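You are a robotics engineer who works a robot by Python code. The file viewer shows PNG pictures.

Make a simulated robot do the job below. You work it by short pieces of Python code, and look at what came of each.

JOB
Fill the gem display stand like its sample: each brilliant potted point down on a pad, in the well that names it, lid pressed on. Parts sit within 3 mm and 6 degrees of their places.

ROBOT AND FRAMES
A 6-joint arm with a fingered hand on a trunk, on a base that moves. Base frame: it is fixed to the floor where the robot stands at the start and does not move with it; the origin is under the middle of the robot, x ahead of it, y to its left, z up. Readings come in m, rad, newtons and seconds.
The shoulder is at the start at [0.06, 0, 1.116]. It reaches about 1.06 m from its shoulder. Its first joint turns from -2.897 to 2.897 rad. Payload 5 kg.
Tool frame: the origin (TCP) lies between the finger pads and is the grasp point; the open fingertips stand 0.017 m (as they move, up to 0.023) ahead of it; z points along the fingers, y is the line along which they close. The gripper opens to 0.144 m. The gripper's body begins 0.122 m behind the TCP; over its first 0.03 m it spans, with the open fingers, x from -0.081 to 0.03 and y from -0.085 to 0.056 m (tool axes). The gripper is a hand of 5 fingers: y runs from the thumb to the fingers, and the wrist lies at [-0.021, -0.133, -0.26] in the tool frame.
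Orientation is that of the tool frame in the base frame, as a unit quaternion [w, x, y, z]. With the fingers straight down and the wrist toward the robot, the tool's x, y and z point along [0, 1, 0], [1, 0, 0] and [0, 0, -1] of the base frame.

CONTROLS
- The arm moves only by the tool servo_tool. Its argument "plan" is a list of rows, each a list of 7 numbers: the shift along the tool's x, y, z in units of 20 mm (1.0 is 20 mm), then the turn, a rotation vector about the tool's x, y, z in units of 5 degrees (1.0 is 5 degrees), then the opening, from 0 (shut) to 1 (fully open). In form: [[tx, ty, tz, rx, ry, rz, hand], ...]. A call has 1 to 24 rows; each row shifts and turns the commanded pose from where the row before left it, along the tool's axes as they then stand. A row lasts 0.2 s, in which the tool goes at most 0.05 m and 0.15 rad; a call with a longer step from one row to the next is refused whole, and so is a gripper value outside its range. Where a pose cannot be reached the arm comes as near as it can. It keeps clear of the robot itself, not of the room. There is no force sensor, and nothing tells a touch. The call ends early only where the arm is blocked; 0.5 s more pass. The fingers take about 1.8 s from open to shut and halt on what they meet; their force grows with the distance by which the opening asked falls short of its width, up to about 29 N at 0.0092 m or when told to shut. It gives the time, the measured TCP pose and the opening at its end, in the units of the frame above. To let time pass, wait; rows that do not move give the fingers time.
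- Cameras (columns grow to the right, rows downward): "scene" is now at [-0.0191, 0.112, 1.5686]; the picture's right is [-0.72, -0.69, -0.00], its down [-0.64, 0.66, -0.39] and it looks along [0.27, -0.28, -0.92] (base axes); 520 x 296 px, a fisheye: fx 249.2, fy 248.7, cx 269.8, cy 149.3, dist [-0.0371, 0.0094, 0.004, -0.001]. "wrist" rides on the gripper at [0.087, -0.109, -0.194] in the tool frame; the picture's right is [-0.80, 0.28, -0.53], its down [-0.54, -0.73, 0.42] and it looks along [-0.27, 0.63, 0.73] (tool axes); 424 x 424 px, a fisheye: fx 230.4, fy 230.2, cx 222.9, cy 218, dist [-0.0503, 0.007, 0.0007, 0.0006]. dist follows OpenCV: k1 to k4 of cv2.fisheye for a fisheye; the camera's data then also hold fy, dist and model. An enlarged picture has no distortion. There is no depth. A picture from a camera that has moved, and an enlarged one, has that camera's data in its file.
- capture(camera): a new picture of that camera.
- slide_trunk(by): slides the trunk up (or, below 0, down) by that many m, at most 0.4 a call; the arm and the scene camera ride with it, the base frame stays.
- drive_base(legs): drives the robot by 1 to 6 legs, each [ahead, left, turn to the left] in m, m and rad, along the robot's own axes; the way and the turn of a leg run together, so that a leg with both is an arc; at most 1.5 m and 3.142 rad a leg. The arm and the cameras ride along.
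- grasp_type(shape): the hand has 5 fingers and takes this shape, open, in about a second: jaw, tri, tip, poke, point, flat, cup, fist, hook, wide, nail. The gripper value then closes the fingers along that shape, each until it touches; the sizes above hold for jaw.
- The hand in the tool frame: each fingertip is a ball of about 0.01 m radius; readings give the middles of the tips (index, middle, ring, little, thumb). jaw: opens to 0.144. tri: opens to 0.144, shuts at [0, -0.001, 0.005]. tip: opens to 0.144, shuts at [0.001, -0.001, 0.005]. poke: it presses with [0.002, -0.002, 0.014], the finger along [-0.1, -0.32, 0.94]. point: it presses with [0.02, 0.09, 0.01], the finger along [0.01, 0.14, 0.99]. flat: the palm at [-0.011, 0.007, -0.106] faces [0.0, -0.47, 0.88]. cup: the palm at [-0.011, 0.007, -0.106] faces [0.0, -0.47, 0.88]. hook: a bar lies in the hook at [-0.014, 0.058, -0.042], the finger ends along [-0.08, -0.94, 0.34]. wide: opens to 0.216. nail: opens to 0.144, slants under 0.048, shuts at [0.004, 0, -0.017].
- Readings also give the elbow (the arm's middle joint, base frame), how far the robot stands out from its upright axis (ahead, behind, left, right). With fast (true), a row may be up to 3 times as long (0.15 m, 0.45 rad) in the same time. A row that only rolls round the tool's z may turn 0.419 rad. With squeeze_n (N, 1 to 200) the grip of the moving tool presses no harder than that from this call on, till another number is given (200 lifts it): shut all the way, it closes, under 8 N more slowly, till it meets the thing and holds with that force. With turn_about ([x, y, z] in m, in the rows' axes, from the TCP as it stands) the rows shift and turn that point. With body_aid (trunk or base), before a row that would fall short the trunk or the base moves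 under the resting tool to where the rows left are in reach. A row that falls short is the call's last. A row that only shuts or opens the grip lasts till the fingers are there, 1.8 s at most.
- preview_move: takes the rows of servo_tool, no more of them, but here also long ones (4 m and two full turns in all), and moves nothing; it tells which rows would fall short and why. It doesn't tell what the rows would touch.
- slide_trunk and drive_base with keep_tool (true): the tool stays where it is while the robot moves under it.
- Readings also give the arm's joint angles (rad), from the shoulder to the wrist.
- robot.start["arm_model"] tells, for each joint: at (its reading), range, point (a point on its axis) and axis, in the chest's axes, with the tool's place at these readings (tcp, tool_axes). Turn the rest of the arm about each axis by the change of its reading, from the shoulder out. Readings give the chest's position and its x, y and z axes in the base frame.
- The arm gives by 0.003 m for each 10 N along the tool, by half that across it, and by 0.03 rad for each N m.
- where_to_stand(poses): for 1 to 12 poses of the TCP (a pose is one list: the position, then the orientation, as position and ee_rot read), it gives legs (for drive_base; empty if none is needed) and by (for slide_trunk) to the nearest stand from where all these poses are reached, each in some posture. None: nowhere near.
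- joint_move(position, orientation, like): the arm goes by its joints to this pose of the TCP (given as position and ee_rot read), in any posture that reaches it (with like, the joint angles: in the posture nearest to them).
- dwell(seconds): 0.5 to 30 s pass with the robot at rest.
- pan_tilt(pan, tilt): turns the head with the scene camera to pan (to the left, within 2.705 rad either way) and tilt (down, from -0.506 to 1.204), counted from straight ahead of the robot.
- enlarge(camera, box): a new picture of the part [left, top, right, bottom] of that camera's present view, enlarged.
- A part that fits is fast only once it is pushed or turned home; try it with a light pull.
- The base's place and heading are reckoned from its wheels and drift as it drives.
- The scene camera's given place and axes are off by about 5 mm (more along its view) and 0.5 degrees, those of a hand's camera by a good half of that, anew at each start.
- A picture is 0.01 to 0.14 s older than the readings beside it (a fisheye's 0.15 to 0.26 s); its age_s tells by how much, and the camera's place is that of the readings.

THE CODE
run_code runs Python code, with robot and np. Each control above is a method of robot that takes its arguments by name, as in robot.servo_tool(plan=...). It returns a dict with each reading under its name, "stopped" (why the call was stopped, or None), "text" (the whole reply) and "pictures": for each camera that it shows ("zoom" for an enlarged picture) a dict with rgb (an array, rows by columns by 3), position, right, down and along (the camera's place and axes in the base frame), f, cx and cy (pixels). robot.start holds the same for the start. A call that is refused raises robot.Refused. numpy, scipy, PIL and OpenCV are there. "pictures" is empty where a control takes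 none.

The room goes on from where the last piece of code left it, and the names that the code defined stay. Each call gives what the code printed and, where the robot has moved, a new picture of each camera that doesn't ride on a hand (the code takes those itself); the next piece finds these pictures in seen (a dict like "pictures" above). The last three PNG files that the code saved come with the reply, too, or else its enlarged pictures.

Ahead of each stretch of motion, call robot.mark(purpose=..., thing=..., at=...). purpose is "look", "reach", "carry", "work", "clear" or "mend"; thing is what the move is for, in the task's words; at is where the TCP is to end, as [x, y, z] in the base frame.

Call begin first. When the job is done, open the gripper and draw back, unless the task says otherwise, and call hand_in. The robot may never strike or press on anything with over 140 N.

Request:
begin()

```text
The code runs in /workdir/runs/start0.
time: 0.0
position: [0.2423, -0.4452, 1.0617]
ee_rot: [0.0, 0.706, 0.708, 0.0]
gripper_width: 0.1436
shape: jaw
fingertips: [[0.0087, 0.0809, 0.005], [-0.0161, 0.0823, 0.0069], [-0.0393, 0.0833, 0.0001], [-0.0609, 0.0795, -0.0258], [-0.0002, -0.0831, 0.0032]]
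joint angles: [1.464, 0.119, 0.0, 1.895, 0.323, 1.37, -2.159]
elbow: [0.0689, -0.0812, 1.465]
trunk travel left (down, up): [-0.525, 0.065]
robot x, y, heading: [-0.0005, 0.0009, 0.002]
stands out: [0.35, 0.319, 0.319, 0.534]
chest position: [0.0005, -0.0011, 1.1148]
chest axes: [[1.0, 0.0, 0.0001], [0.0, 1.0, 0.0008], [-0.0001, -0.0008, 1.0]]
head pan, tilt: [-0.803, 1.175]
at 0 s; pictures: scene
```

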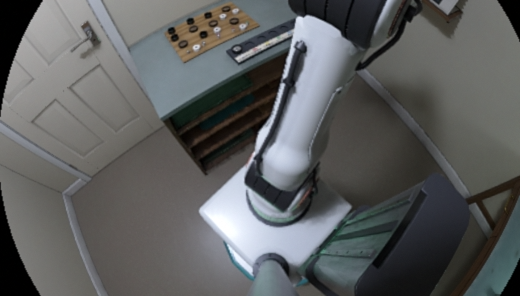

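```python
import json
print({k:v for k,v in robot.start.items() if k not in('pictures','text')})
from PIL import Image
p=robot.start['pictures']['scene']
print({k:v for k,v in p.items() if k!='rgb'})
w=robot.capture(camera='wrist')
pw=w['pictures']['wrist']
print({k:v for k,v in pw.items() if k!='rgb'})
Image.fromarray(pw['rgb']).resize((848,848),Image.LANCZOS).save('w.png')
z=robot.enlarge(camera='scene',box=[150,0,310,90])
print({k:v for k,v in z['pictures']['zoom'].items() if k!='rgb'},z['pictures']['zoom']['rgb'].shape)
Image.fromarray(z['pictures']['zoom']['rgb']).save('z.png')
```

```text
{'stopped': None, 'time': 0.0, 'position': [0.2423, -0.4452, 1.0617], 'ee_rot': [0.0, 0.706, 0.708, 0.0], 'gripper_width': 0.1436, 'shape': 'jaw', 'fingertips': [[0.0087, 0.0809, 0.005], [-0.0161, 0.0823, 0.0069], [-0.0393, 0.0833, 0.0001], [-0.0609, 0.0795, -0.0258], [-0.0002, -0.0831, 0.0032]], 'joint angles': [1.464, 0.119, 0.0, 1.895, 0.323, 1.37, -2.159], 'elbow': [0.0689, -0.0812, 1.465], 'trunk travel left (down, up)': [-0.525, 0.065], 'robot x, y, heading': [-0.0005, 0.0009, 0.002], 'stands out': [0.35, 0.319, 0.319, 0.534], 'chest position': [0.0005, -0.0011, 1.1148], 'chest axes': [[1.0, 0.0, 0.0001], [0.0, 1.0, 0.0008], [-0.0001, -0.0008, 1.0]], 'head pan, tilt': [-0.803, 1.175], 'arm_model': {'at': [1.4652, 0.11868, 0.0, 1.89543, 0.32376, 1.36973, -2.15845], 'range': [[-2.86234, 2.86234], [-1.46608, 2.05949], [0.0, 0.0], [0.03491, 2.56563], [-2.86234, 2.86234], [-2.86234, 2.86234], [-3.00197, 3.00197]], 'point': [[0.0601, 0.0008, -0.1714], [0.0601, 0.0009, 0.0002], [0.0615, -0.0115, 0.1056], [0.0687, -0.0791, 0.3469], [0.083, -0.2138, 0.326], [0.1096, -0.4645, 0.2066], [0.1517, -0.4645, 0.1507]], 'axis': [[-0.0001, -0.0008, -1.0], [0.9944, 0.1055, -0.0002], [0.0, 0.0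, 0.0], [0.9944, 0.1055, -0.0002], [0.0952, -0.8986, -0.4283], [0.8765, -0.4802, 0.0345], [0.6017, -0.0007, -0.7987]], 'slides': [False, False, False, False, False, False, False], 'tcp': [0.2428, -0.4434, -0.0537], 'tool_axes': [[0.0001, 1.0, -0.0008], [1.0, -0.0001, -0.0001], [-0.0001, -0.0008, -1.0]]}}
{'position': array([-0.0191,  0.112 ,  1.5686]), 'right': array([-7.193e-01, -6.947e-01, -7.000e-04]), 'down': array([-0.6408,  0.6639, -0.3855]), 'along': array([ 0.2682, -0.2769, -0.9227]), 'f': 249.2, 'cx': 269.8, 'cy': 149.3, 'fy': 248.7, 'dist': array([-0.0371,  0.0094,  0.004 , -0.001 ]), 'model': 'fisheye', 'age_s': 0.207}
{'position': array([ 0.1329, -0.3582,  1.2549]), 'right': array([ 0.2855, -0.7964,  0.5333]), 'down': array([-0.725 , -0.5433, -0.4232]), 'along': array([ 0.6268, -0.2658, -0.7325]), 'f': 230.4, 'cx': 222.9, 'cy': 218.0, 'fy': 230.2, 'dist': array([-0.0503,  0.007 ,  0.0007,  0.0006]), 'model': 'fisheye', 'age_s': 0.153}
{'position': array([-0.0191,  0.112 ,  1.5686]), 'right': array([-7.193e-01, -6.947e-01, -7.000e-04]), 'down': array([-0.6408,  0.6639, -0.3855]), 'along': array([ 0.2682, -0.2769, -0.9227]), 'f': 640.6, 'cx': 398.6, 'cy': 587.7, 'age_s': 0.207} (520, 520, 3)
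at 0 s; pictures: w.png, z.png
```

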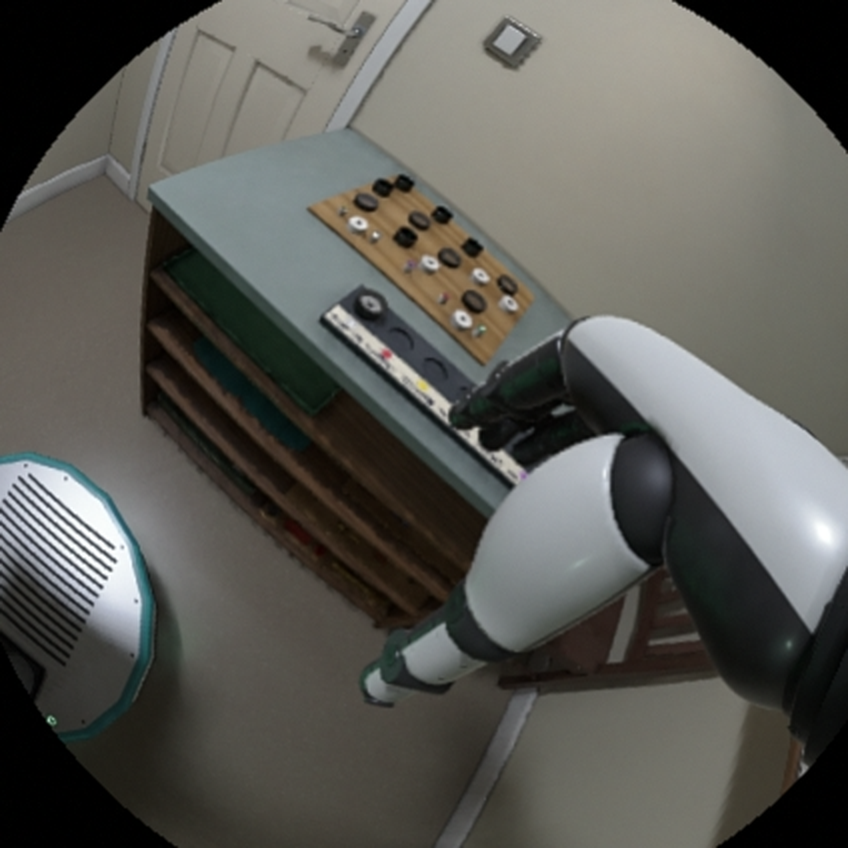

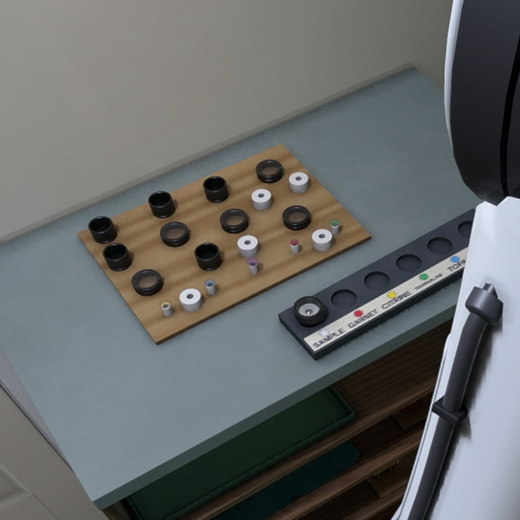

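```python
def zoom(cam,box,fn,size=None):
    z=robot.enlarge(camera=cam,box=box)['pictures']['zoom']
    im=Image.fromarray(z['rgb'])
    if size: im=im.resize((size,int(size*im.size[1]/im.size[0])),Image.LANCZOS)
    im.save(fn); return z
z1=zoom('scene',[165,0,262,66],'z1.png',1040)
z2=zoom('scene',[220,15,300,68],'z2.png',1040)
z3=zoom('wrist',[150,80,270,200],'z3.png',1040)
for z in(z1,z2,z3):print({k:v for k,v in z.items() if k!='rgb'},z['rgb'].shape)
```

```text
{'position': array([-0.0191,  0.112 ,  1.5686]), 'right': array([-7.193e-01, -6.947e-01, -7.000e-04]), 'down': array([-0.6408,  0.6639, -0.3855]), 'along': array([ 0.2682, -0.2769, -0.9227]), 'f': 1046.3, 'cx': 554.0, 'cy': 838.5, 'age_s': 0.207} (520, 520, 3)
{'position': array([-0.0191,  0.112 ,  1.5686]), 'right': array([-7.193e-01, -6.947e-01, -7.000e-04]), 'down': array([-0.6408,  0.6639, -0.3855]), 'along': array([ 0.2682, -0.2769, -0.9227]), 'f': 1422.2, 'cx': 324.6, 'cy': 941.1, 'age_s': 0.207} (520, 520, 3)
{'position': array([ 0.1329, -0.3582,  1.2549]), 'right': array([ 0.2855, -0.7964,  0.5333]), 'down': array([-0.725 , -0.5433, -0.4232]), 'along': array([ 0.6268, -0.2658, -0.7325]), 'f': 646.0, 'cx': 258.4, 'cy': 474.4, 'age_s': 0.153} (424, 424, 3)
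at 0 s; pictures: z1.png, z2.png, z3.png
```

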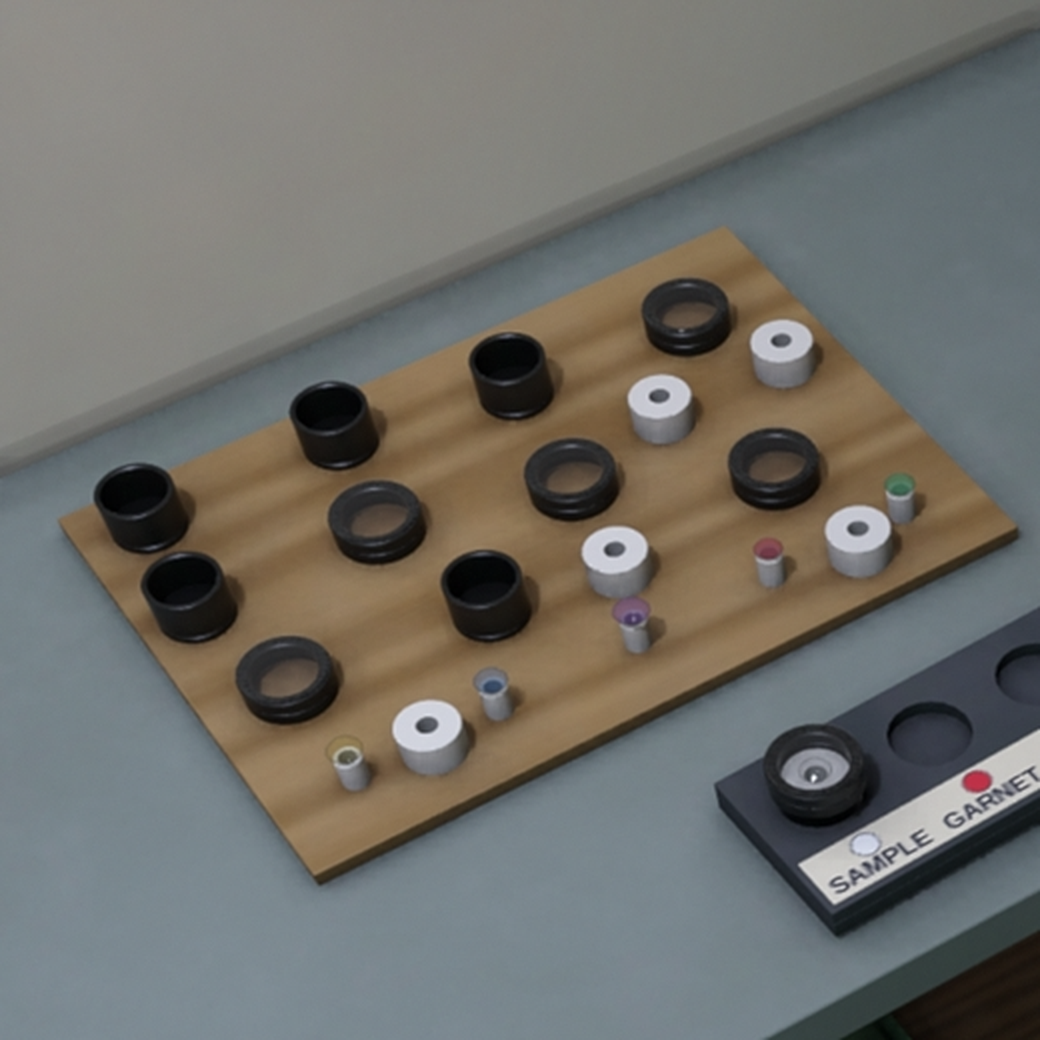

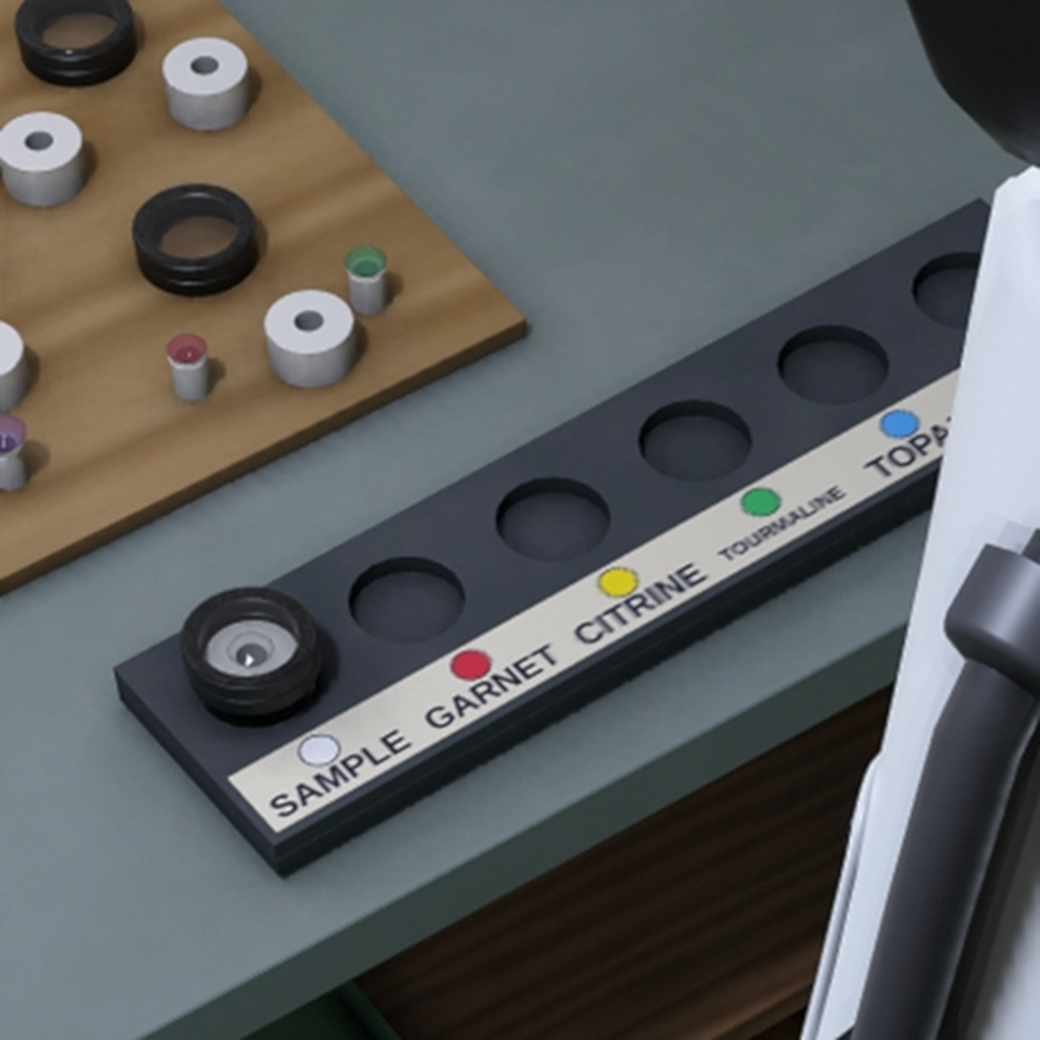

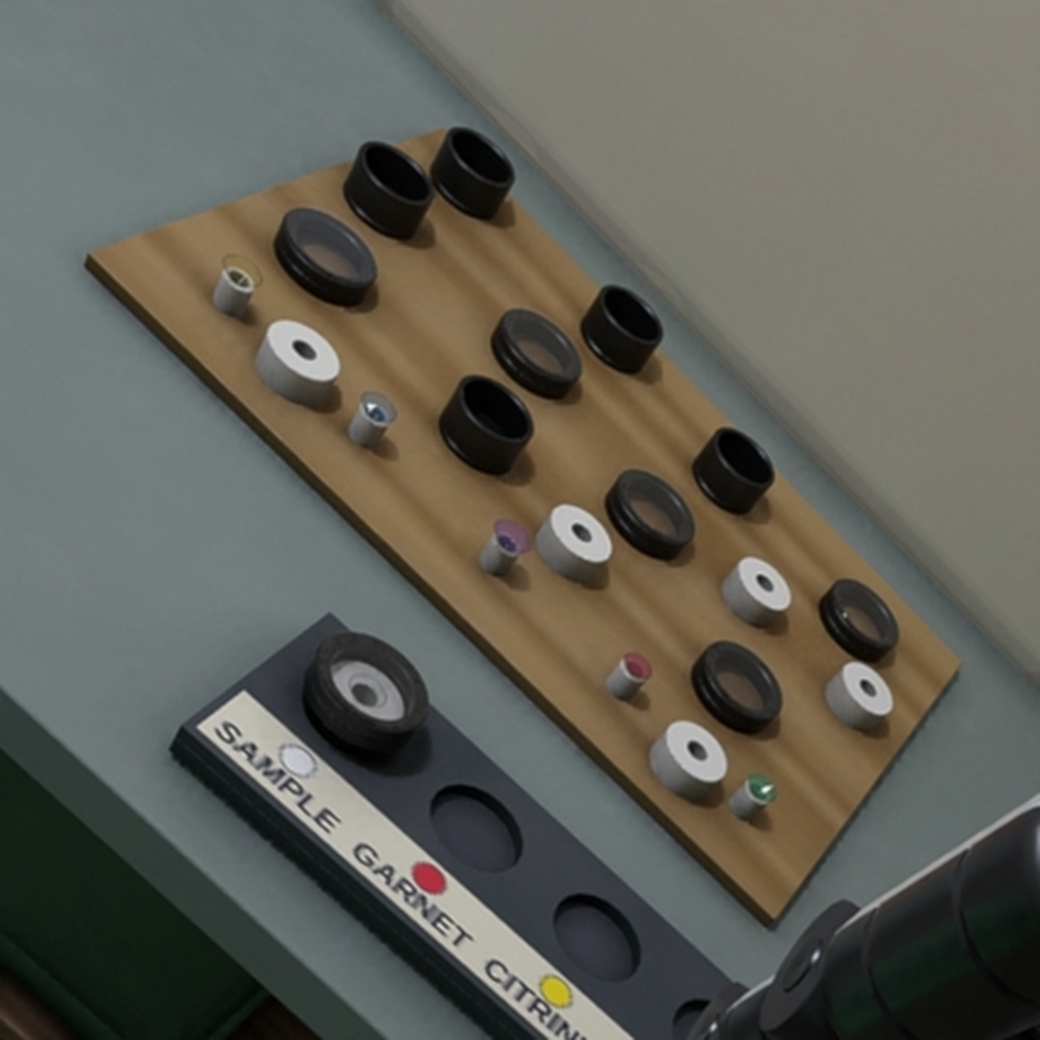

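```python
import cv2
from scipy.spatial.transform import Rotation as Rot
from scipy.optimize import least_squares
np.set_printoptions(precision=4,suppress=True,linewidth=160)
def ray(p,u,v,s=1.0):
    # s: display scale (displayed px / native px)
    u=(u+0.5)/s-0.5; v=(v+0.5)/s-0.5
    if p.get('model')=='fisheye':
        K=np.array([[p['f'],0,p['cx']],[0,p['fy'],p['cy']],[0,0,1.]])
        x,y=cv2.fisheye.undistortPoints(np.array([[[u,v]]],float),K,np.array(p['dist']))[0,0]
    else: x=(u-p['cx'])/p['f']; y=(v-p['cy'])/p['f']
    d=x*p['right']+y*p['down']+p['along']
    return np.array(p['position']),d/np.linalg.norm(d)
def tri(rays):
    A=np.zeros((3,3));b=np.zeros(3)
    for o,d in rays:
        M=np.eye(3)-np.outer(d,d);A+=M;b+=M@o
    X=np.linalg.solve(A,b)
    return X,[float(np.linalg.norm(np.cross(X-o,d))) for o,d in rays]
def onz(r,z):
    o,d=r;return o+d*(z-o[2])/d[2]
def proj(p,X):
    X=np.atleast_2d(X)-p['position']
    C=np.stack([X@p['right'],X@p['down'],X@p['along']],1)
    if p.get('model')=='fisheye':
        r=np.hypot(C[:,0],C[:,1]);th=np.arctan2(r,C[:,2]);k=p['dist']
        td=th*(1+k[0]*th**2+k[1]*th**4+k[2]*th**6+k[3]*th**8)
        return np.stack([p['f']*td*C[:,0]/r+p['cx'],p['fy']*td*C[:,1]/r+p['cy']],1)
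    return np.stack([p['f']*C[:,0]/C[:,2]+p['cx'],p['f']*C[:,1]/C[:,2]+p['cy']],1)
pairs={'bFL':((60,521),(443,129)),'bFR':((724,228),(960,662)),'bNR':((1018,528),(773,918)),'bNL':((319,876),(88,256)),
'pad1':((427,724),(304,350)),'pad2':((614,548),(581,532)),'pad3':((857,528),(699,750)),'pad4':((659,396),(765,582)),'pad5':((781,341),(868,686)),
'gY':((345,750),(241,270)),'gB':((491,682),(378,406)),'gP':((631,611),(511,536)),'gR':((768,549),(636,666)),'gG':((900,484),(761,788)),
'pot1':((136,489),(478,160)),'pot2':((182,577),(393,175)),'pot3':((330,406),(628,315)),'pot4':((482,576),(492,409)),'pot5':((507,357),(739,457)),
'lid1':((284,668),(329,249)),'lid2':((376,510),(539,347)),'lid3':((571,468),(654,508)),'lid4':((774,457),(740,681)),'lid5':((686,307),(862,613)),
'sample':((814,762),(370,683)),'wG':((930,734),(476,828)),'dotS':((865,844),(297,761)),'dotR':((977,781),(429,878)),'stFL':((717,786),(330,614))}
P0={}
for k,(a,b) in pairs.items():
    X,e=tri([ray(z1,*a,2),ray(z3,*b,1040/424)]);P0[k]=X;print(k,X,np.round(e,4))
```

```text
bFL [ 1.0238 -0.2023  0.818 ] [0.0019 0.0019]
bFR [ 0.9497 -0.5872  0.8176] [0.0011 0.0011]
bNR [ 0.669  -0.534   0.8188] [0.001 0.001]
bNL [ 0.7447 -0.1499  0.8166] [0.0014 0.0014]
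pad1 [ 0.7656 -0.2369  0.8322] [0.001 0.001]
pad2 [ 0.7895 -0.3739  0.8327] [0.0008 0.0008]
pad3 [ 0.7148 -0.4676  0.8318] [0.0012 0.0012]
pad4 [ 0.8558 -0.4616  0.8332] [0.0013 0.0013]
pad5 [ 0.8403 -0.5324  0.8343] [0.0013 0.0013]
gY [ 0.7767 -0.1985  0.8359] [0.0012 0.0012]
gB [ 0.7625 -0.274   0.8349] [0.0015 0.0015]
gP [ 0.7482 -0.3498  0.8357] [0.0009 0.0009]
gR [ 0.7331 -0.4252  0.8338] [0.0006 0.0006]
gG [ 0.718  -0.5007  0.8348] [0.0004 0.0004]
pot1 [ 0.9837 -0.2316  0.839 ] [0.0003 0.0003]
pot2 [ 0.9171 -0.2108  0.839 ] [0.0001 0.0001]
pot3 [ 0.9604 -0.3347  0.8403] [0.0003 0.0003]
pot4 [ 0.8122 -0.3117  0.8397] [0.0001 0.0001]
pot5 [ 0.9239 -0.4201  0.8401] [0.0001 0.0001]
lid1 [ 0.8455 -0.213   0.8294] [0.0004 0.0004]
lid2 [ 0.8964 -0.3097  0.8307] [0.0001 0.0001]
lid3 [ 0.85   -0.397   0.8303] [0.0003 0.0003]
lid4 [ 0.7812 -0.4728  0.8305] [0.0003 0.0003]
lid5 [ 0.8976 -0.5169  0.8317] [0.0004 0.0004]
sample [ 0.6051 -0.339   0.845 ] [0.0005 0.0005]
wG [ 0.5956 -0.4016  0.8257] [0.0008 0.0008]
dotS [ 0.5686 -0.3335  0.8253] [0.0007 0.0007]
dotR [ 0.5581 -0.396   0.826 ] [0.0007 0.0007]
stFL [ 0.6454 -0.3104  0.825 ] [0.0015 0.0015]
at 0 s; pictures: none, as the robot has not moved
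```

```python
z0=robot.enlarge(camera='scene',box=[150,0,310,90])['pictures']['zoom']
for uv in [(93,500),(275,403),(425,325),(0,355),(0,242),(412,64)]:
    print(uv,onz(ray(z0,*uv),0.810))
# table front edge from the wrist
for uv in [(150,188),(330,368),(490,500),(350,127)]:
    print(uv,onz(ray(pw,*uv,2),0.810))
for n,uv in dict(S=(251,632),G=(407,600),C=(553,520),T=(695,440),B=(833,364),A=(967,290),cFL=(116,666),cNL=(277,846),cFR=(980,199)).items():
    print(n,onz(ray(z2,*uv,2),0.8255))
def width(p,a,b,z,s): return np.linalg.norm(onz(ray(p,*a,s),z)-onz(ray(p,*b,s),z))
print('pad',width(z1,(393,724),(462,722),0.8325,2),'pot',width(z1,(441,577),(523,575),.84,2),'lid',width(z1,(728,458),(820,456),.83,2),'well',width(z2,(349,600),(466,600),.8255,2),'gem',width(z1,(612,611),(650,611),.835,2),width(z1,(753,549),(783,549),.835,2))
print(robot.start['text'])
```

```text
(93, 500) [0.5907 0.0803 0.81  ]
(275, 403) [ 0.5341 -0.2005  0.81  ]
(425, 325) [ 0.4783 -0.4612  0.81  ]
(0, 355) [0.9008 0.0288 0.81  ]
(0, 242) [ 1.1084 -0.1035  0.81  ]
(412, 64) [ 0.9511 -0.9296  0.81  ]
(150, 188) [0.5905 0.0739 0.81  ]
(330, 368) [ 0.4991 -0.344   0.81  ]
(490, 500) [ 0.4653 -0.6093  0.81  ]
(350, 127) [ 1.1335 -0.0149  0.81  ]
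S [ 0.6231 -0.3532  0.8255]
G [ 0.5947 -0.4011  0.8255]
C [ 0.5847 -0.4633  0.8255]
T [ 0.5754 -0.5264  0.8255]
B [ 0.5655 -0.5888  0.8255]
A [ 0.5557 -0.6513  0.8255]
cFL [ 0.6451 -0.3103  0.8255]
cNL [ 0.5472 -0.2945  0.8255]
cFR [ 0.5843 -0.691   0.8255]
pad 0.03238345933679898 pot 0.039555531900919864 lid 0.04647807692730345 well 0.04082380577438006 gem 0.018351635334420885 0.014717850733424137
time: 0.0
position: [0.2423, -0.4452, 1.0617]
ee_rot: [0.0, 0.706, 0.708, 0.0]
gripper_width: 0.1436
shape: jaw
fingertips: [[0.0087, 0.0809, 0.005], [-0.0161, 0.0823, 0.0069], [-0.0393, 0.0833, 0.0001], [-0.0609, 0.0795, -0.0258], [-0.0002, -0.0831, 0.0032]]
joint angles: [1.464, 0.119, 0.0, 1.895, 0.323, 1.37, -2.159]
elbow: [0.0689, -0.0812, 1.465]
trunk travel left (down, up): [-0.525, 0.065]
robot x, y, heading: [-0.0005, 0.0009, 0.002]
stands out: [0.35, 0.319, 0.319, 0.534]
chest position: [0.0005, -0.0011, 1.1148]
chest axes: [[1.0, 0.0, 0.0001], [0.0, 1.0, 0.0008], [-0.0001, -0.0008, 1.0]]
head pan, tilt: [-0.803, 1.175]
at 0 s; pictures: 007_zoom.png
```

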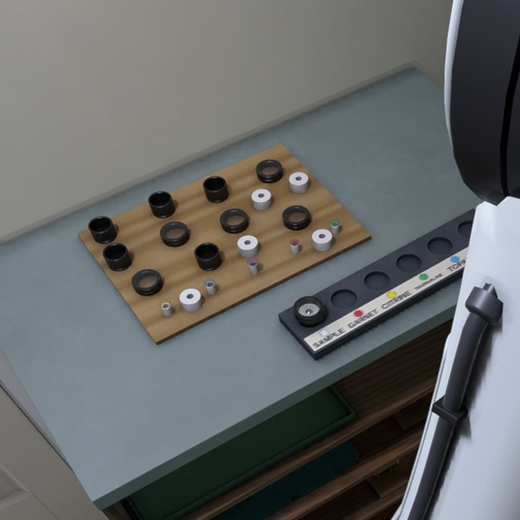

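```python
AM=robot.start['arm_model']
q0=np.array(AM['at']);RNG=np.array(AM['range']);PT=np.array(AM['point']);AX=np.array(AM['axis'])
def fk(q,pts=False):
    R=np.eye(3);t=np.zeros(3);out=[]
    for i in range(7):
        out.append(R@PT[i]+t)
        if i==2: continue
        a=AX[i]/np.linalg.norm(AX[i]);Ri=Rot.from_rotvec(a*(q[i]-q0[i])).as_matrix()
        ti=PT[i]-Ri@PT[i]
        t=R@ti+t;R=R@Ri
    p=R@np.array(AM['tcp'])+t;Rt=R@np.array(AM['tool_axes']).T
    return (p,Rt,out) if pts else (p,Rt)
idx=[0,1,3,4,5,6]
def ik(p,R,qi):
    def f(x):
        q=np.zeros(7);q[idx]=x;a,b=fk(q)
        return np.r_[a-p,0.2*Rot.from_matrix(b@R.T).as_rotvec()]
    s=least_squares(f,np.clip(qi[idx],RNG[idx,0]+1e-4,RNG[idx,1]-1e-4),bounds=(RNG[idx,0],RNG[idx,1]))
    q=np.zeros(7);q[idx]=s.x;return q,np.linalg.norm(s.fun)
RD=np.array([[0,1,0],[1,0,0],[0,0,-1.]]).T
def Rdown(yaw): return Rot.from_euler('z',yaw,degrees=True).as_matrix()@RD
th=np.radians(-11.2);U=np.array([np.cos(th),np.sin(th),0]);V=np.array([-np.sin(th),np.cos(th),0])
pts={k:P0[k] for k in['pot1','pot2','lid5','pad5','gY','gG','wG']};pts['wA']=np.array([0.5557,-0.6513,0.8255])
for k,X in pts.items():print(k,round(X@U,3),round(X@V,3))
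for (bu,bv) in [(0.16,-0.30),(0.16,-0.4)]:
  for yaw in(0,30,50):
    print('stand',bu,bv,'yaw',yaw)
    for k,X in pts.items():
        p=np.array([X@U-bu,X@V-bv,0.835-1.1148])
        q=q0.copy()
        a,b=fk(q0)
        for s in np.linspace(0.2,1,5):
            q,e=ik(a+(p-a)*s,Rdown(yaw*s),q)
        _,_,o=fk(q,True)
        print('  ',k,q[idx].round(2),round(e,4),'elbow',o[3].round(2),'wrist',o[5].round(2))
```

```text
pot1 1.01 -0.036
pot2 0.941 -0.029
lid5 0.981 -0.333
pad5 0.928 -0.359
gY 0.8 -0.044
gG 0.802 -0.352
wG 0.662 -0.278
wA 0.672 -0.531
stand 0.16 -0.3 yaw 0
   pot1 [-0.35  1.03  1.06  2.82 -0.56 -2.3 ] 0.0 elbow [0.36 0.11 0.15] wrist [ 0.72  0.24 -0.02]
   pot2 [-0.4   0.85  1.39  2.56 -0.44 -2.05] 0.0 elbow [0.33 0.12 0.2 ] wrist [ 0.65  0.25 -0.02]
   lid5 [ 0.09  0.83  1.43  0.15  0.29 -0.35] 0.0 elbow [ 0.35 -0.02  0.21] wrist [ 0.69 -0.05 -0.02]
   pad5 [ 0.14  0.71  1.64  0.48  0.2  -0.68] 0.0 elbow [ 0.32 -0.04  0.24] wrist [ 0.63 -0.08 -0.02]
   gY [-0.48  0.56  1.92  1.91 -0.34 -1.36] 0.0 elbow [0.26 0.1  0.28] wrist [ 0.51  0.23 -0.02]
   gG [ 0.16  0.46  2.09  1.99  0.13 -2.19] 0.0 elbow [ 0.25 -0.03  0.3 ] wrist [ 0.51 -0.07 -0.02]
   wG [ 0.03  0.2   2.52  2.85  0.25 -3.  ] 0.0063 elbow [ 0.17 -0.    0.34] wrist [ 0.37 -0.01 -0.02]
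   wA [ 0.67  0.38  2.24  1.47  0.45 -2.26] 0.0 elbow [ 0.19 -0.1   0.32] wrist [ 0.38 -0.25 -0.02]
stand 0.16 -0.3 yaw 30
   pot1 [-0.25  1.06  1.    0.22  0.55 -0.68] 0.0 elbow [0.38 0.08 0.14] wrist [ 0.75  0.18 -0.02]
   pot2 [-0.29  0.86  1.36  0.38  0.36 -0.72] 0.0 elbow [0.34 0.09 0.2 ] wrist [ 0.68  0.19 -0.02]
   lid5 [ 0.18  0.93  1.25  0.6   0.68 -1.45] 0.0 elbow [ 0.36 -0.05  0.18] wrist [ 0.72 -0.12 -0.02]
   pad5 [ 0.24  0.81  1.47  0.74  0.64 -1.64] 0.0 elbow [ 0.33 -0.06  0.22] wrist [ 0.66 -0.14 -0.02]
   gY [-0.34  0.56  1.92  1.29  0.13 -1.5 ] 0.0 elbow [0.27 0.08 0.28] wrist [ 0.54  0.17 -0.02]
   gG [ 0.28  0.54  1.95  1.09  0.55 -2.03] 0.0 elbow [ 0.27 -0.06  0.28] wrist [ 0.54 -0.14 -0.02]
   wG [ 0.19  0.26  2.43  1.6   0.47 -2.46] 0.0 elbow [ 0.19 -0.02  0.33] wrist [ 0.4  -0.06 -0.02]
   wA [ 0.74  0.49  2.04  0.86  0.83 -2.36] 0.0 elbow [ 0.21 -0.13  0.29] wrist [ 0.41 -0.32 -0.02]
stand 0.16 -0.3 yaw 50
   pot1 [-0.2   1.17  0.79  0.37  0.86 -1.25] 0.0 elbow [0.39 0.07 0.1 ] wrist [ 0.78  0.15 -0.02]
   pot2 [-0.23  0.93  1.23  0.58  0.65 -1.37] 0.0 elbow [0.36 0.07 0.18] wrist [ 0.71  0.16 -0.02]
   lid5 [ 0.21  1.06  1.01  0.47  1.05 -1.8 ] 0.0 elbow [ 0.38 -0.07  0.14] wrist [ 0.75 -0.15 -0.02]
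   pad5 [ 0.27  0.91  1.27  0.56  0.98 -1.93] 0.0 elbow [ 0.35 -0.08  0.19] wrist [ 0.7  -0.17 -0.02]
   gY [-0.27  0.61  1.83  1.07  0.44 -1.78] 0.0 elbow [0.29 0.06 0.27] wrist [ 0.57  0.14 -0.02]
   gG [ 0.32  0.63  1.8   0.78  0.84 -2.19] 0.0 elbow [ 0.29 -0.07  0.26] wrist [ 0.57 -0.17 -0.02]
   wG [ 0.25  0.33  2.31  1.11  0.7  -2.45] 0.0 elbow [ 0.21 -0.04  0.32] wrist [ 0.43 -0.09 -0.02]
   wA [ 0.74  0.58  1.88  0.57  1.08 -2.52] 0.0 elbow [ 0.23 -0.15  0.27] wrist [ 0.44 -0.35 -0.02]
stand 0.16 -0.4 yaw 0
   pot1 [-0.48  1.2   0.74 -0.67  0.77  0.57] 0.0 elbow [0.36 0.16 0.09] wrist [ 0.72  0.34 -0.02]
   pot2 [-0.54  0.98  1.16 -0.81  0.61  0.87] 0.0 elbow [0.33 0.16 0.17] wrist [ 0.65  0.35 -0.02]
   lid5 [-0.07  0.83  1.43 -0.25  0.28  0.16] 0.0 elbow [0.35 0.02 0.21] wrist [ 0.69  0.05 -0.02]
   pad5 [-0.03  0.7   1.66 -0.18  0.16  0.13] 0.0 elbow [0.32 0.01 0.24] wrist [ 0.63  0.02 -0.02]
   gY [-0.64  0.67  1.72 -1.2   0.49  1.46] 0.0 elbow [0.26 0.15 0.25] wrist [ 0.51  0.33 -0.02]
   gG [-0.06  0.45  2.1   0.53 -0.08 -0.44] 0.0 elbow [0.25 0.01 0.3 ] wrist [ 0.51  0.03 -0.02]
   wG [-0.31  0.22  2.48  0.86 -0.3  -0.44] 0.0 elbow [0.17 0.04 0.34] wrist [ 0.37  0.1  -0.02]
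   wA [ 0.45  0.28  2.4   1.94  0.34 -2.49] 0.0 elbow [ 0.18 -0.06  0.33] wrist [ 0.38 -0.15 -0.02]
stand 0.16 -0.4 yaw 30
   pot1 [-0.39  1.19  0.75 -0.01  0.65 -0.41] 0.0 elbow [0.38 0.13 0.09] wrist [ 0.75  0.28 -0.02]
   pot2 [-0.43  0.96  1.18  0.05  0.41 -0.32] 0.0 elbow [0.34 0.13 0.17] wrist [ 0.68  0.29 -0.02]
   lid5 [ 0.03  0.9   1.3   0.6   0.56 -1.28] 0.0 elbow [ 0.36 -0.01  0.19] wrist [ 0.72 -0.02 -0.02]
   pad5 [ 0.07  0.77  1.54  0.79  0.51 -1.5 ] 0.0 elbow [ 0.33 -0.02  0.23] wrist [ 0.66 -0.04 -0.02]
   gY [-0.52  0.64  1.77  0.03  0.1  -0.09] 0.0 elbow [0.27 0.12 0.26] wrist [ 0.54  0.27 -0.02]
   gG [ 0.08  0.51  2.01  1.28  0.41 -1.98] 0.0 elbow [ 0.27 -0.02  0.29] wrist [ 0.54 -0.04 -0.02]
   wG [-0.11  0.25  2.44  2.03  0.34 -2.56] 0.0 elbow [0.19 0.01 0.33] wrist [ 0.4   0.04 -0.02]
   wA [ 0.56  0.38  2.23  1.1   0.68 -2.38] 0.0 elbow [ 0.2  -0.09  0.31] wrist [ 0.41 -0.22 -0.02]
stand 0.16 -0.4 yaw 50
   pot1 [-0.33  1.35  0.46  0.19  0.95 -1.02] 0.0 elbow [0.39 0.12 0.04] wrist [ 0.78  0.25 -0.02]
   pot2 [-0.37  1.03  1.06  0.43  0.63 -1.09] 0.0 elbow [0.36 0.12 0.15] wrist [ 0.71  0.26 -0.02]
   lid5 [ 0.07  1.01  1.1   0.53  0.91 -1.67] 0.0 elbow [ 0.38 -0.02  0.16] wrist [ 0.75 -0.05 -0.02]
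   pad5 [ 0.12  0.86  1.37  0.64  0.84 -1.82] 0.0 elbow [ 0.35 -0.03  0.2 ] wrist [ 0.7  -0.07 -0.02]
   gY [-0.44  0.68  1.7   0.93  0.35 -1.44] 0.0 elbow [0.29 0.11 0.25] wrist [ 0.57  0.24 -0.02]
   gG [ 0.13  0.58  1.88  0.93  0.7  -2.11] 0.0 elbow [ 0.29 -0.03  0.27] wrist [ 0.57 -0.07 -0.02]
   wG [-0.01  0.31  2.34  1.37  0.55 -2.39] 0.0 elbow [0.21 0.   0.32] wrist [ 0.43  0.01 -0.02]
   wA [ 0.58  0.47  2.08  0.76  0.92 -2.49] 0.0 elbow [ 0.22 -0.1   0.3 ] wrist [ 0.44 -0.25 -0.02]
at 0 s; pictures: none, as the robot has not moved
```

```python
ps=robot.start['pictures']['scene']
Image.fromarray(ps['rgb']).resize((1560,888),Image.LANCZOS).save('s.png')
for uv in [(365,78),(400,115),(440,165),(490,232),(205,175)]:
    X=onz(ray(ps,*uv),0);print(uv,X,round(X@U,3),round(X@V,3))
for uv in [(445,840),(520,695),(385,627),(143,412),(505,688)]:
    X=onz(ray(pw,*uv,2),0);print(uv,X,round(X@U,3),round(X@V,3))
zz=zoom('wrist',[230,250,390,410],'z3.png',848)
```

```text
(365, 78) [ 0.3105 -1.4045 -0.    ] 0.577 -1.317
(400, 115) [-0.1189 -1.3195  0.    ] 0.14 -1.317
(440, 165) [-0.6451 -1.2121 -0.    ] -0.397 -1.314
(490, 232) [-1.4692 -1.1211  0.    ] -1.223 -1.385
(205, 175) [0.6201 0.0792 0.    ] 0.593 0.198
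(445, 840) [-0.1671 -1.301   0.    ] 0.089 -1.309
(520, 695) [ 0.4214 -1.4159  0.    ] 0.688 -1.307
(385, 627) [ 0.4622 -0.8537  0.    ] 0.619 -0.748
(143, 412) [0.6278 0.0906 0.    ] 0.598 0.211
(505, 688) [ 0.4279 -1.3423  0.    ] 0.68 -1.234
at 0 s; pictures: s.png, z3.png
```

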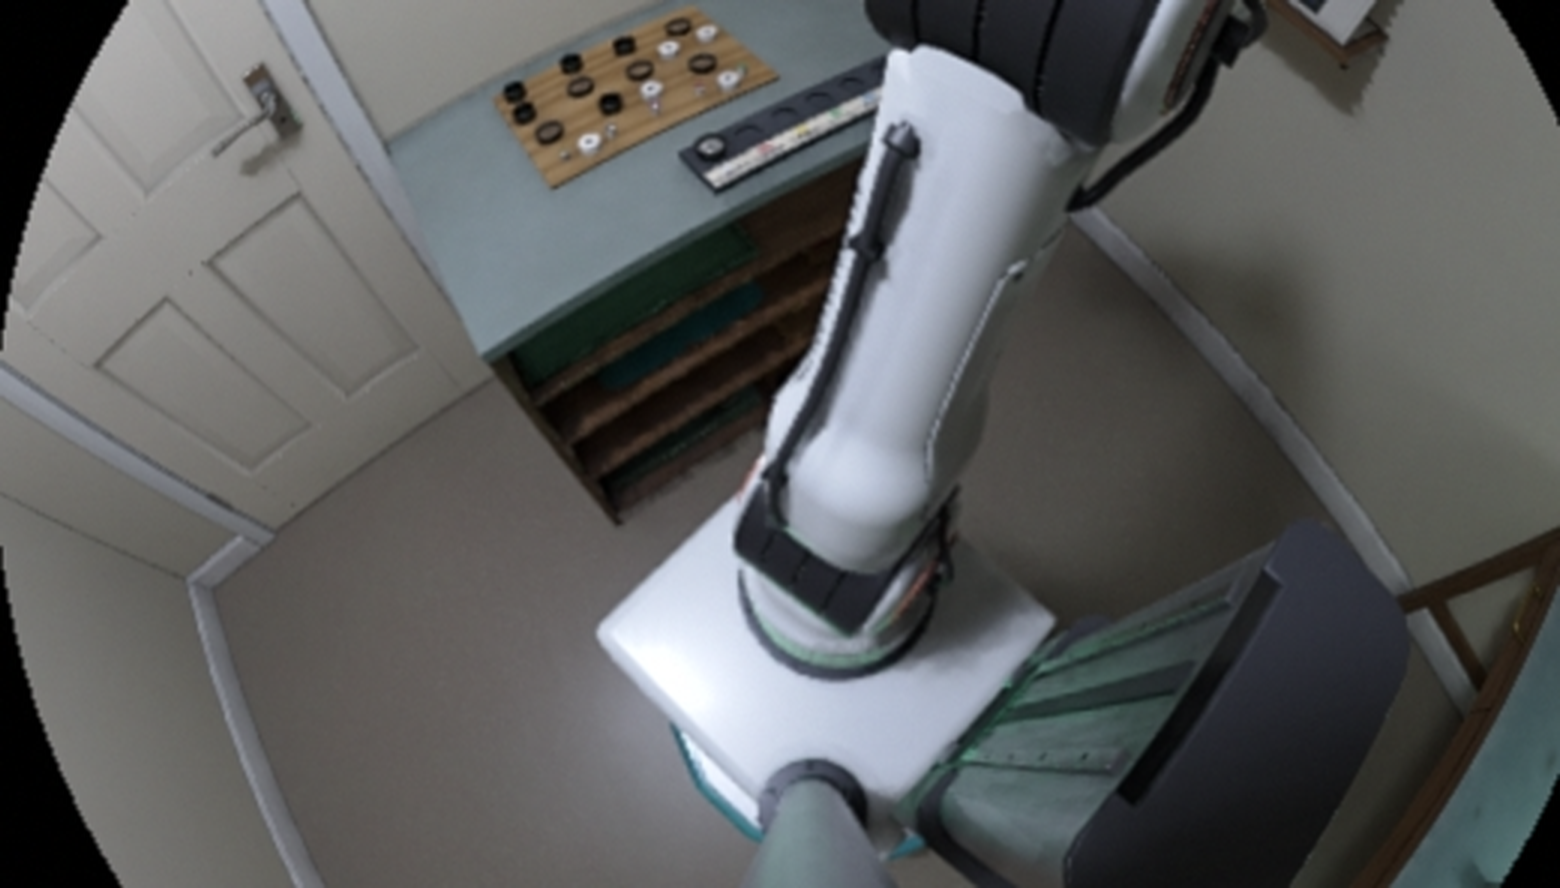

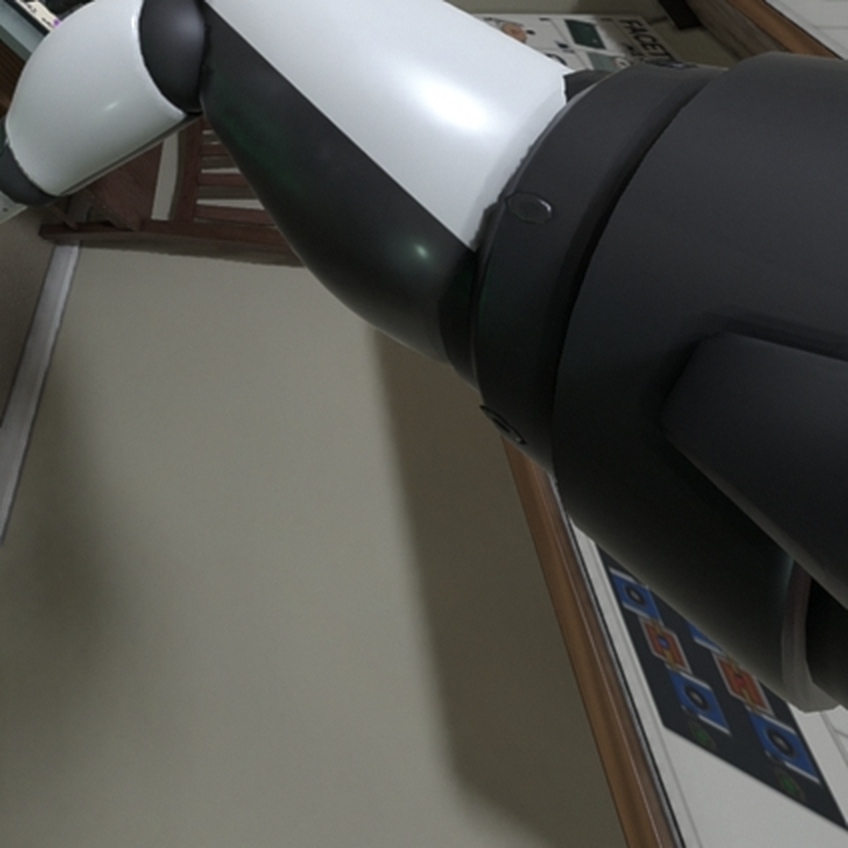

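```python
robot.mark(purpose='reach',thing='gem display stand and parts board',at=[0.255,-0.86,1.06])
r=robot.drive_base(legs=[[0.138,-0.366,-0.197]])
print(r['text'])
robot.mark(purpose='look',thing='gem display stand and parts board',at=list(r['position']))
r=robot.pan_tilt(pan=-0.1,tilt=0.92)
print(r['text'])
```

```text
time: 2.8
position: [0.2466, -0.8637, 1.0611]
ee_rot: [-0.001, 0.774, 0.633, 0.001]
gripper_width: 0.1436
shape: jaw
fingertips: [[0.0087, 0.0809, 0.005], [-0.0161, 0.0823, 0.0069], [-0.0393, 0.0833, 0.0001], [-0.0609, 0.0795, -0.0258], [-0.0002, -0.0831, 0.0032]]
joint angles: [1.464, 0.12, 0.0, 1.894, 0.323, 1.372, -2.157]
elbow: [0.15, -0.4691, 1.4617]
trunk travel left (down, up): [-0.525, 0.065]
robot x, y, heading: [0.0971, -0.3787, -0.192]
stands out: [0.351, 0.319, 0.319, 0.534]
chest position: [0.0979, -0.3793, 1.1168]
chest axes: [[0.9803, -0.1977, 0.0001], [0.1977, 0.9803, 0.0009], [-0.0003, -0.0009, 1.0]]
head pan, tilt: [-0.803, 1.175]
time: 4.2
position: [0.2466, -0.8635, 1.0612]
ee_rot: [-0.001, 0.774, 0.633, 0.001]
gripper_width: 0.1436
shape: jaw
fingertips: [[0.0087, 0.0809, 0.005], [-0.0161, 0.0823, 0.0069], [-0.0393, 0.0833, 0.0001], [-0.0609, 0.0795, -0.0258], [-0.0002, -0.0831, 0.0032]]
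joint angles: [1.464, 0.119, 0.0, 1.894, 0.323, 1.37, -2.157]
elbow: [0.15, -0.4691, 1.4617]
trunk travel left (down, up): [-0.525, 0.065]
robot x, y, heading: [0.097, -0.3788, -0.192]
stands out: [0.351, 0.319, 0.319, 0.534]
chest position: [0.0979, -0.3792, 1.1168]
chest axes: [[0.9803, -0.1976, 0.0001], [0.1976, 0.9803, 0.0008], [-0.0003, -0.0008, 1.0]]
head pan, tilt: [-0.099, 0.918]
at 4 s; pictures: scene
```

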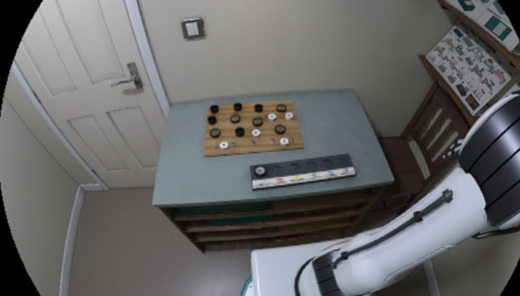

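```python
S1=seen['scene'];print({k:v for k,v in S1.items() if k!='rgb'})
a1=zoom('scene',[198,95,262,159],'z1.png',1040)
a2=zoom('scene',[246,95,310,159],'z2.png',1040)
a3=zoom('scene',[245,140,309,204],'z3.png',1040)
a4=zoom('scene',[296,140,360,204],'z4.png',1040)
a5=zoom('scene',[195,60,365,230],'z5.png',1040)
for z in(a1,a2,a3,a4):print(z['f'],z['cx'],z['cy'],z['rgb'].shape)
for n,z in (('z1.png',a1),('z2.png',a2),('z3.png',a3)): Image.fromarray(z['rgb']).resize((1040,1040),Image.LANCZOS).save(n)
```

```text
{'position': array([ 0.1426, -0.2379,  1.5861]), 'right': array([-0.2934, -0.956 , -0.0008]), 'down': array([-0.7594,  0.2336, -0.6072]), 'along': array([ 0.5806, -0.1775, -0.7946]), 'f': 249.2, 'cx': 269.8, 'cy': 149.3, 'fy': 248.7, 'dist': array([-0.0371,  0.0094,  0.004 , -0.001 ]), 'model': 'fisheye', 'age_s': 0.178}
1913.1 579.3 440.9 (520, 520, 3)
1939.9 193.8 439.7 (520, 520, 3)
1939.9 201.6 76.8 (520, 520, 3)
1840.5 -194.6 78.7 (520, 520, 3)
at 4 s; pictures: z1.png, z2.png, z3.png
```

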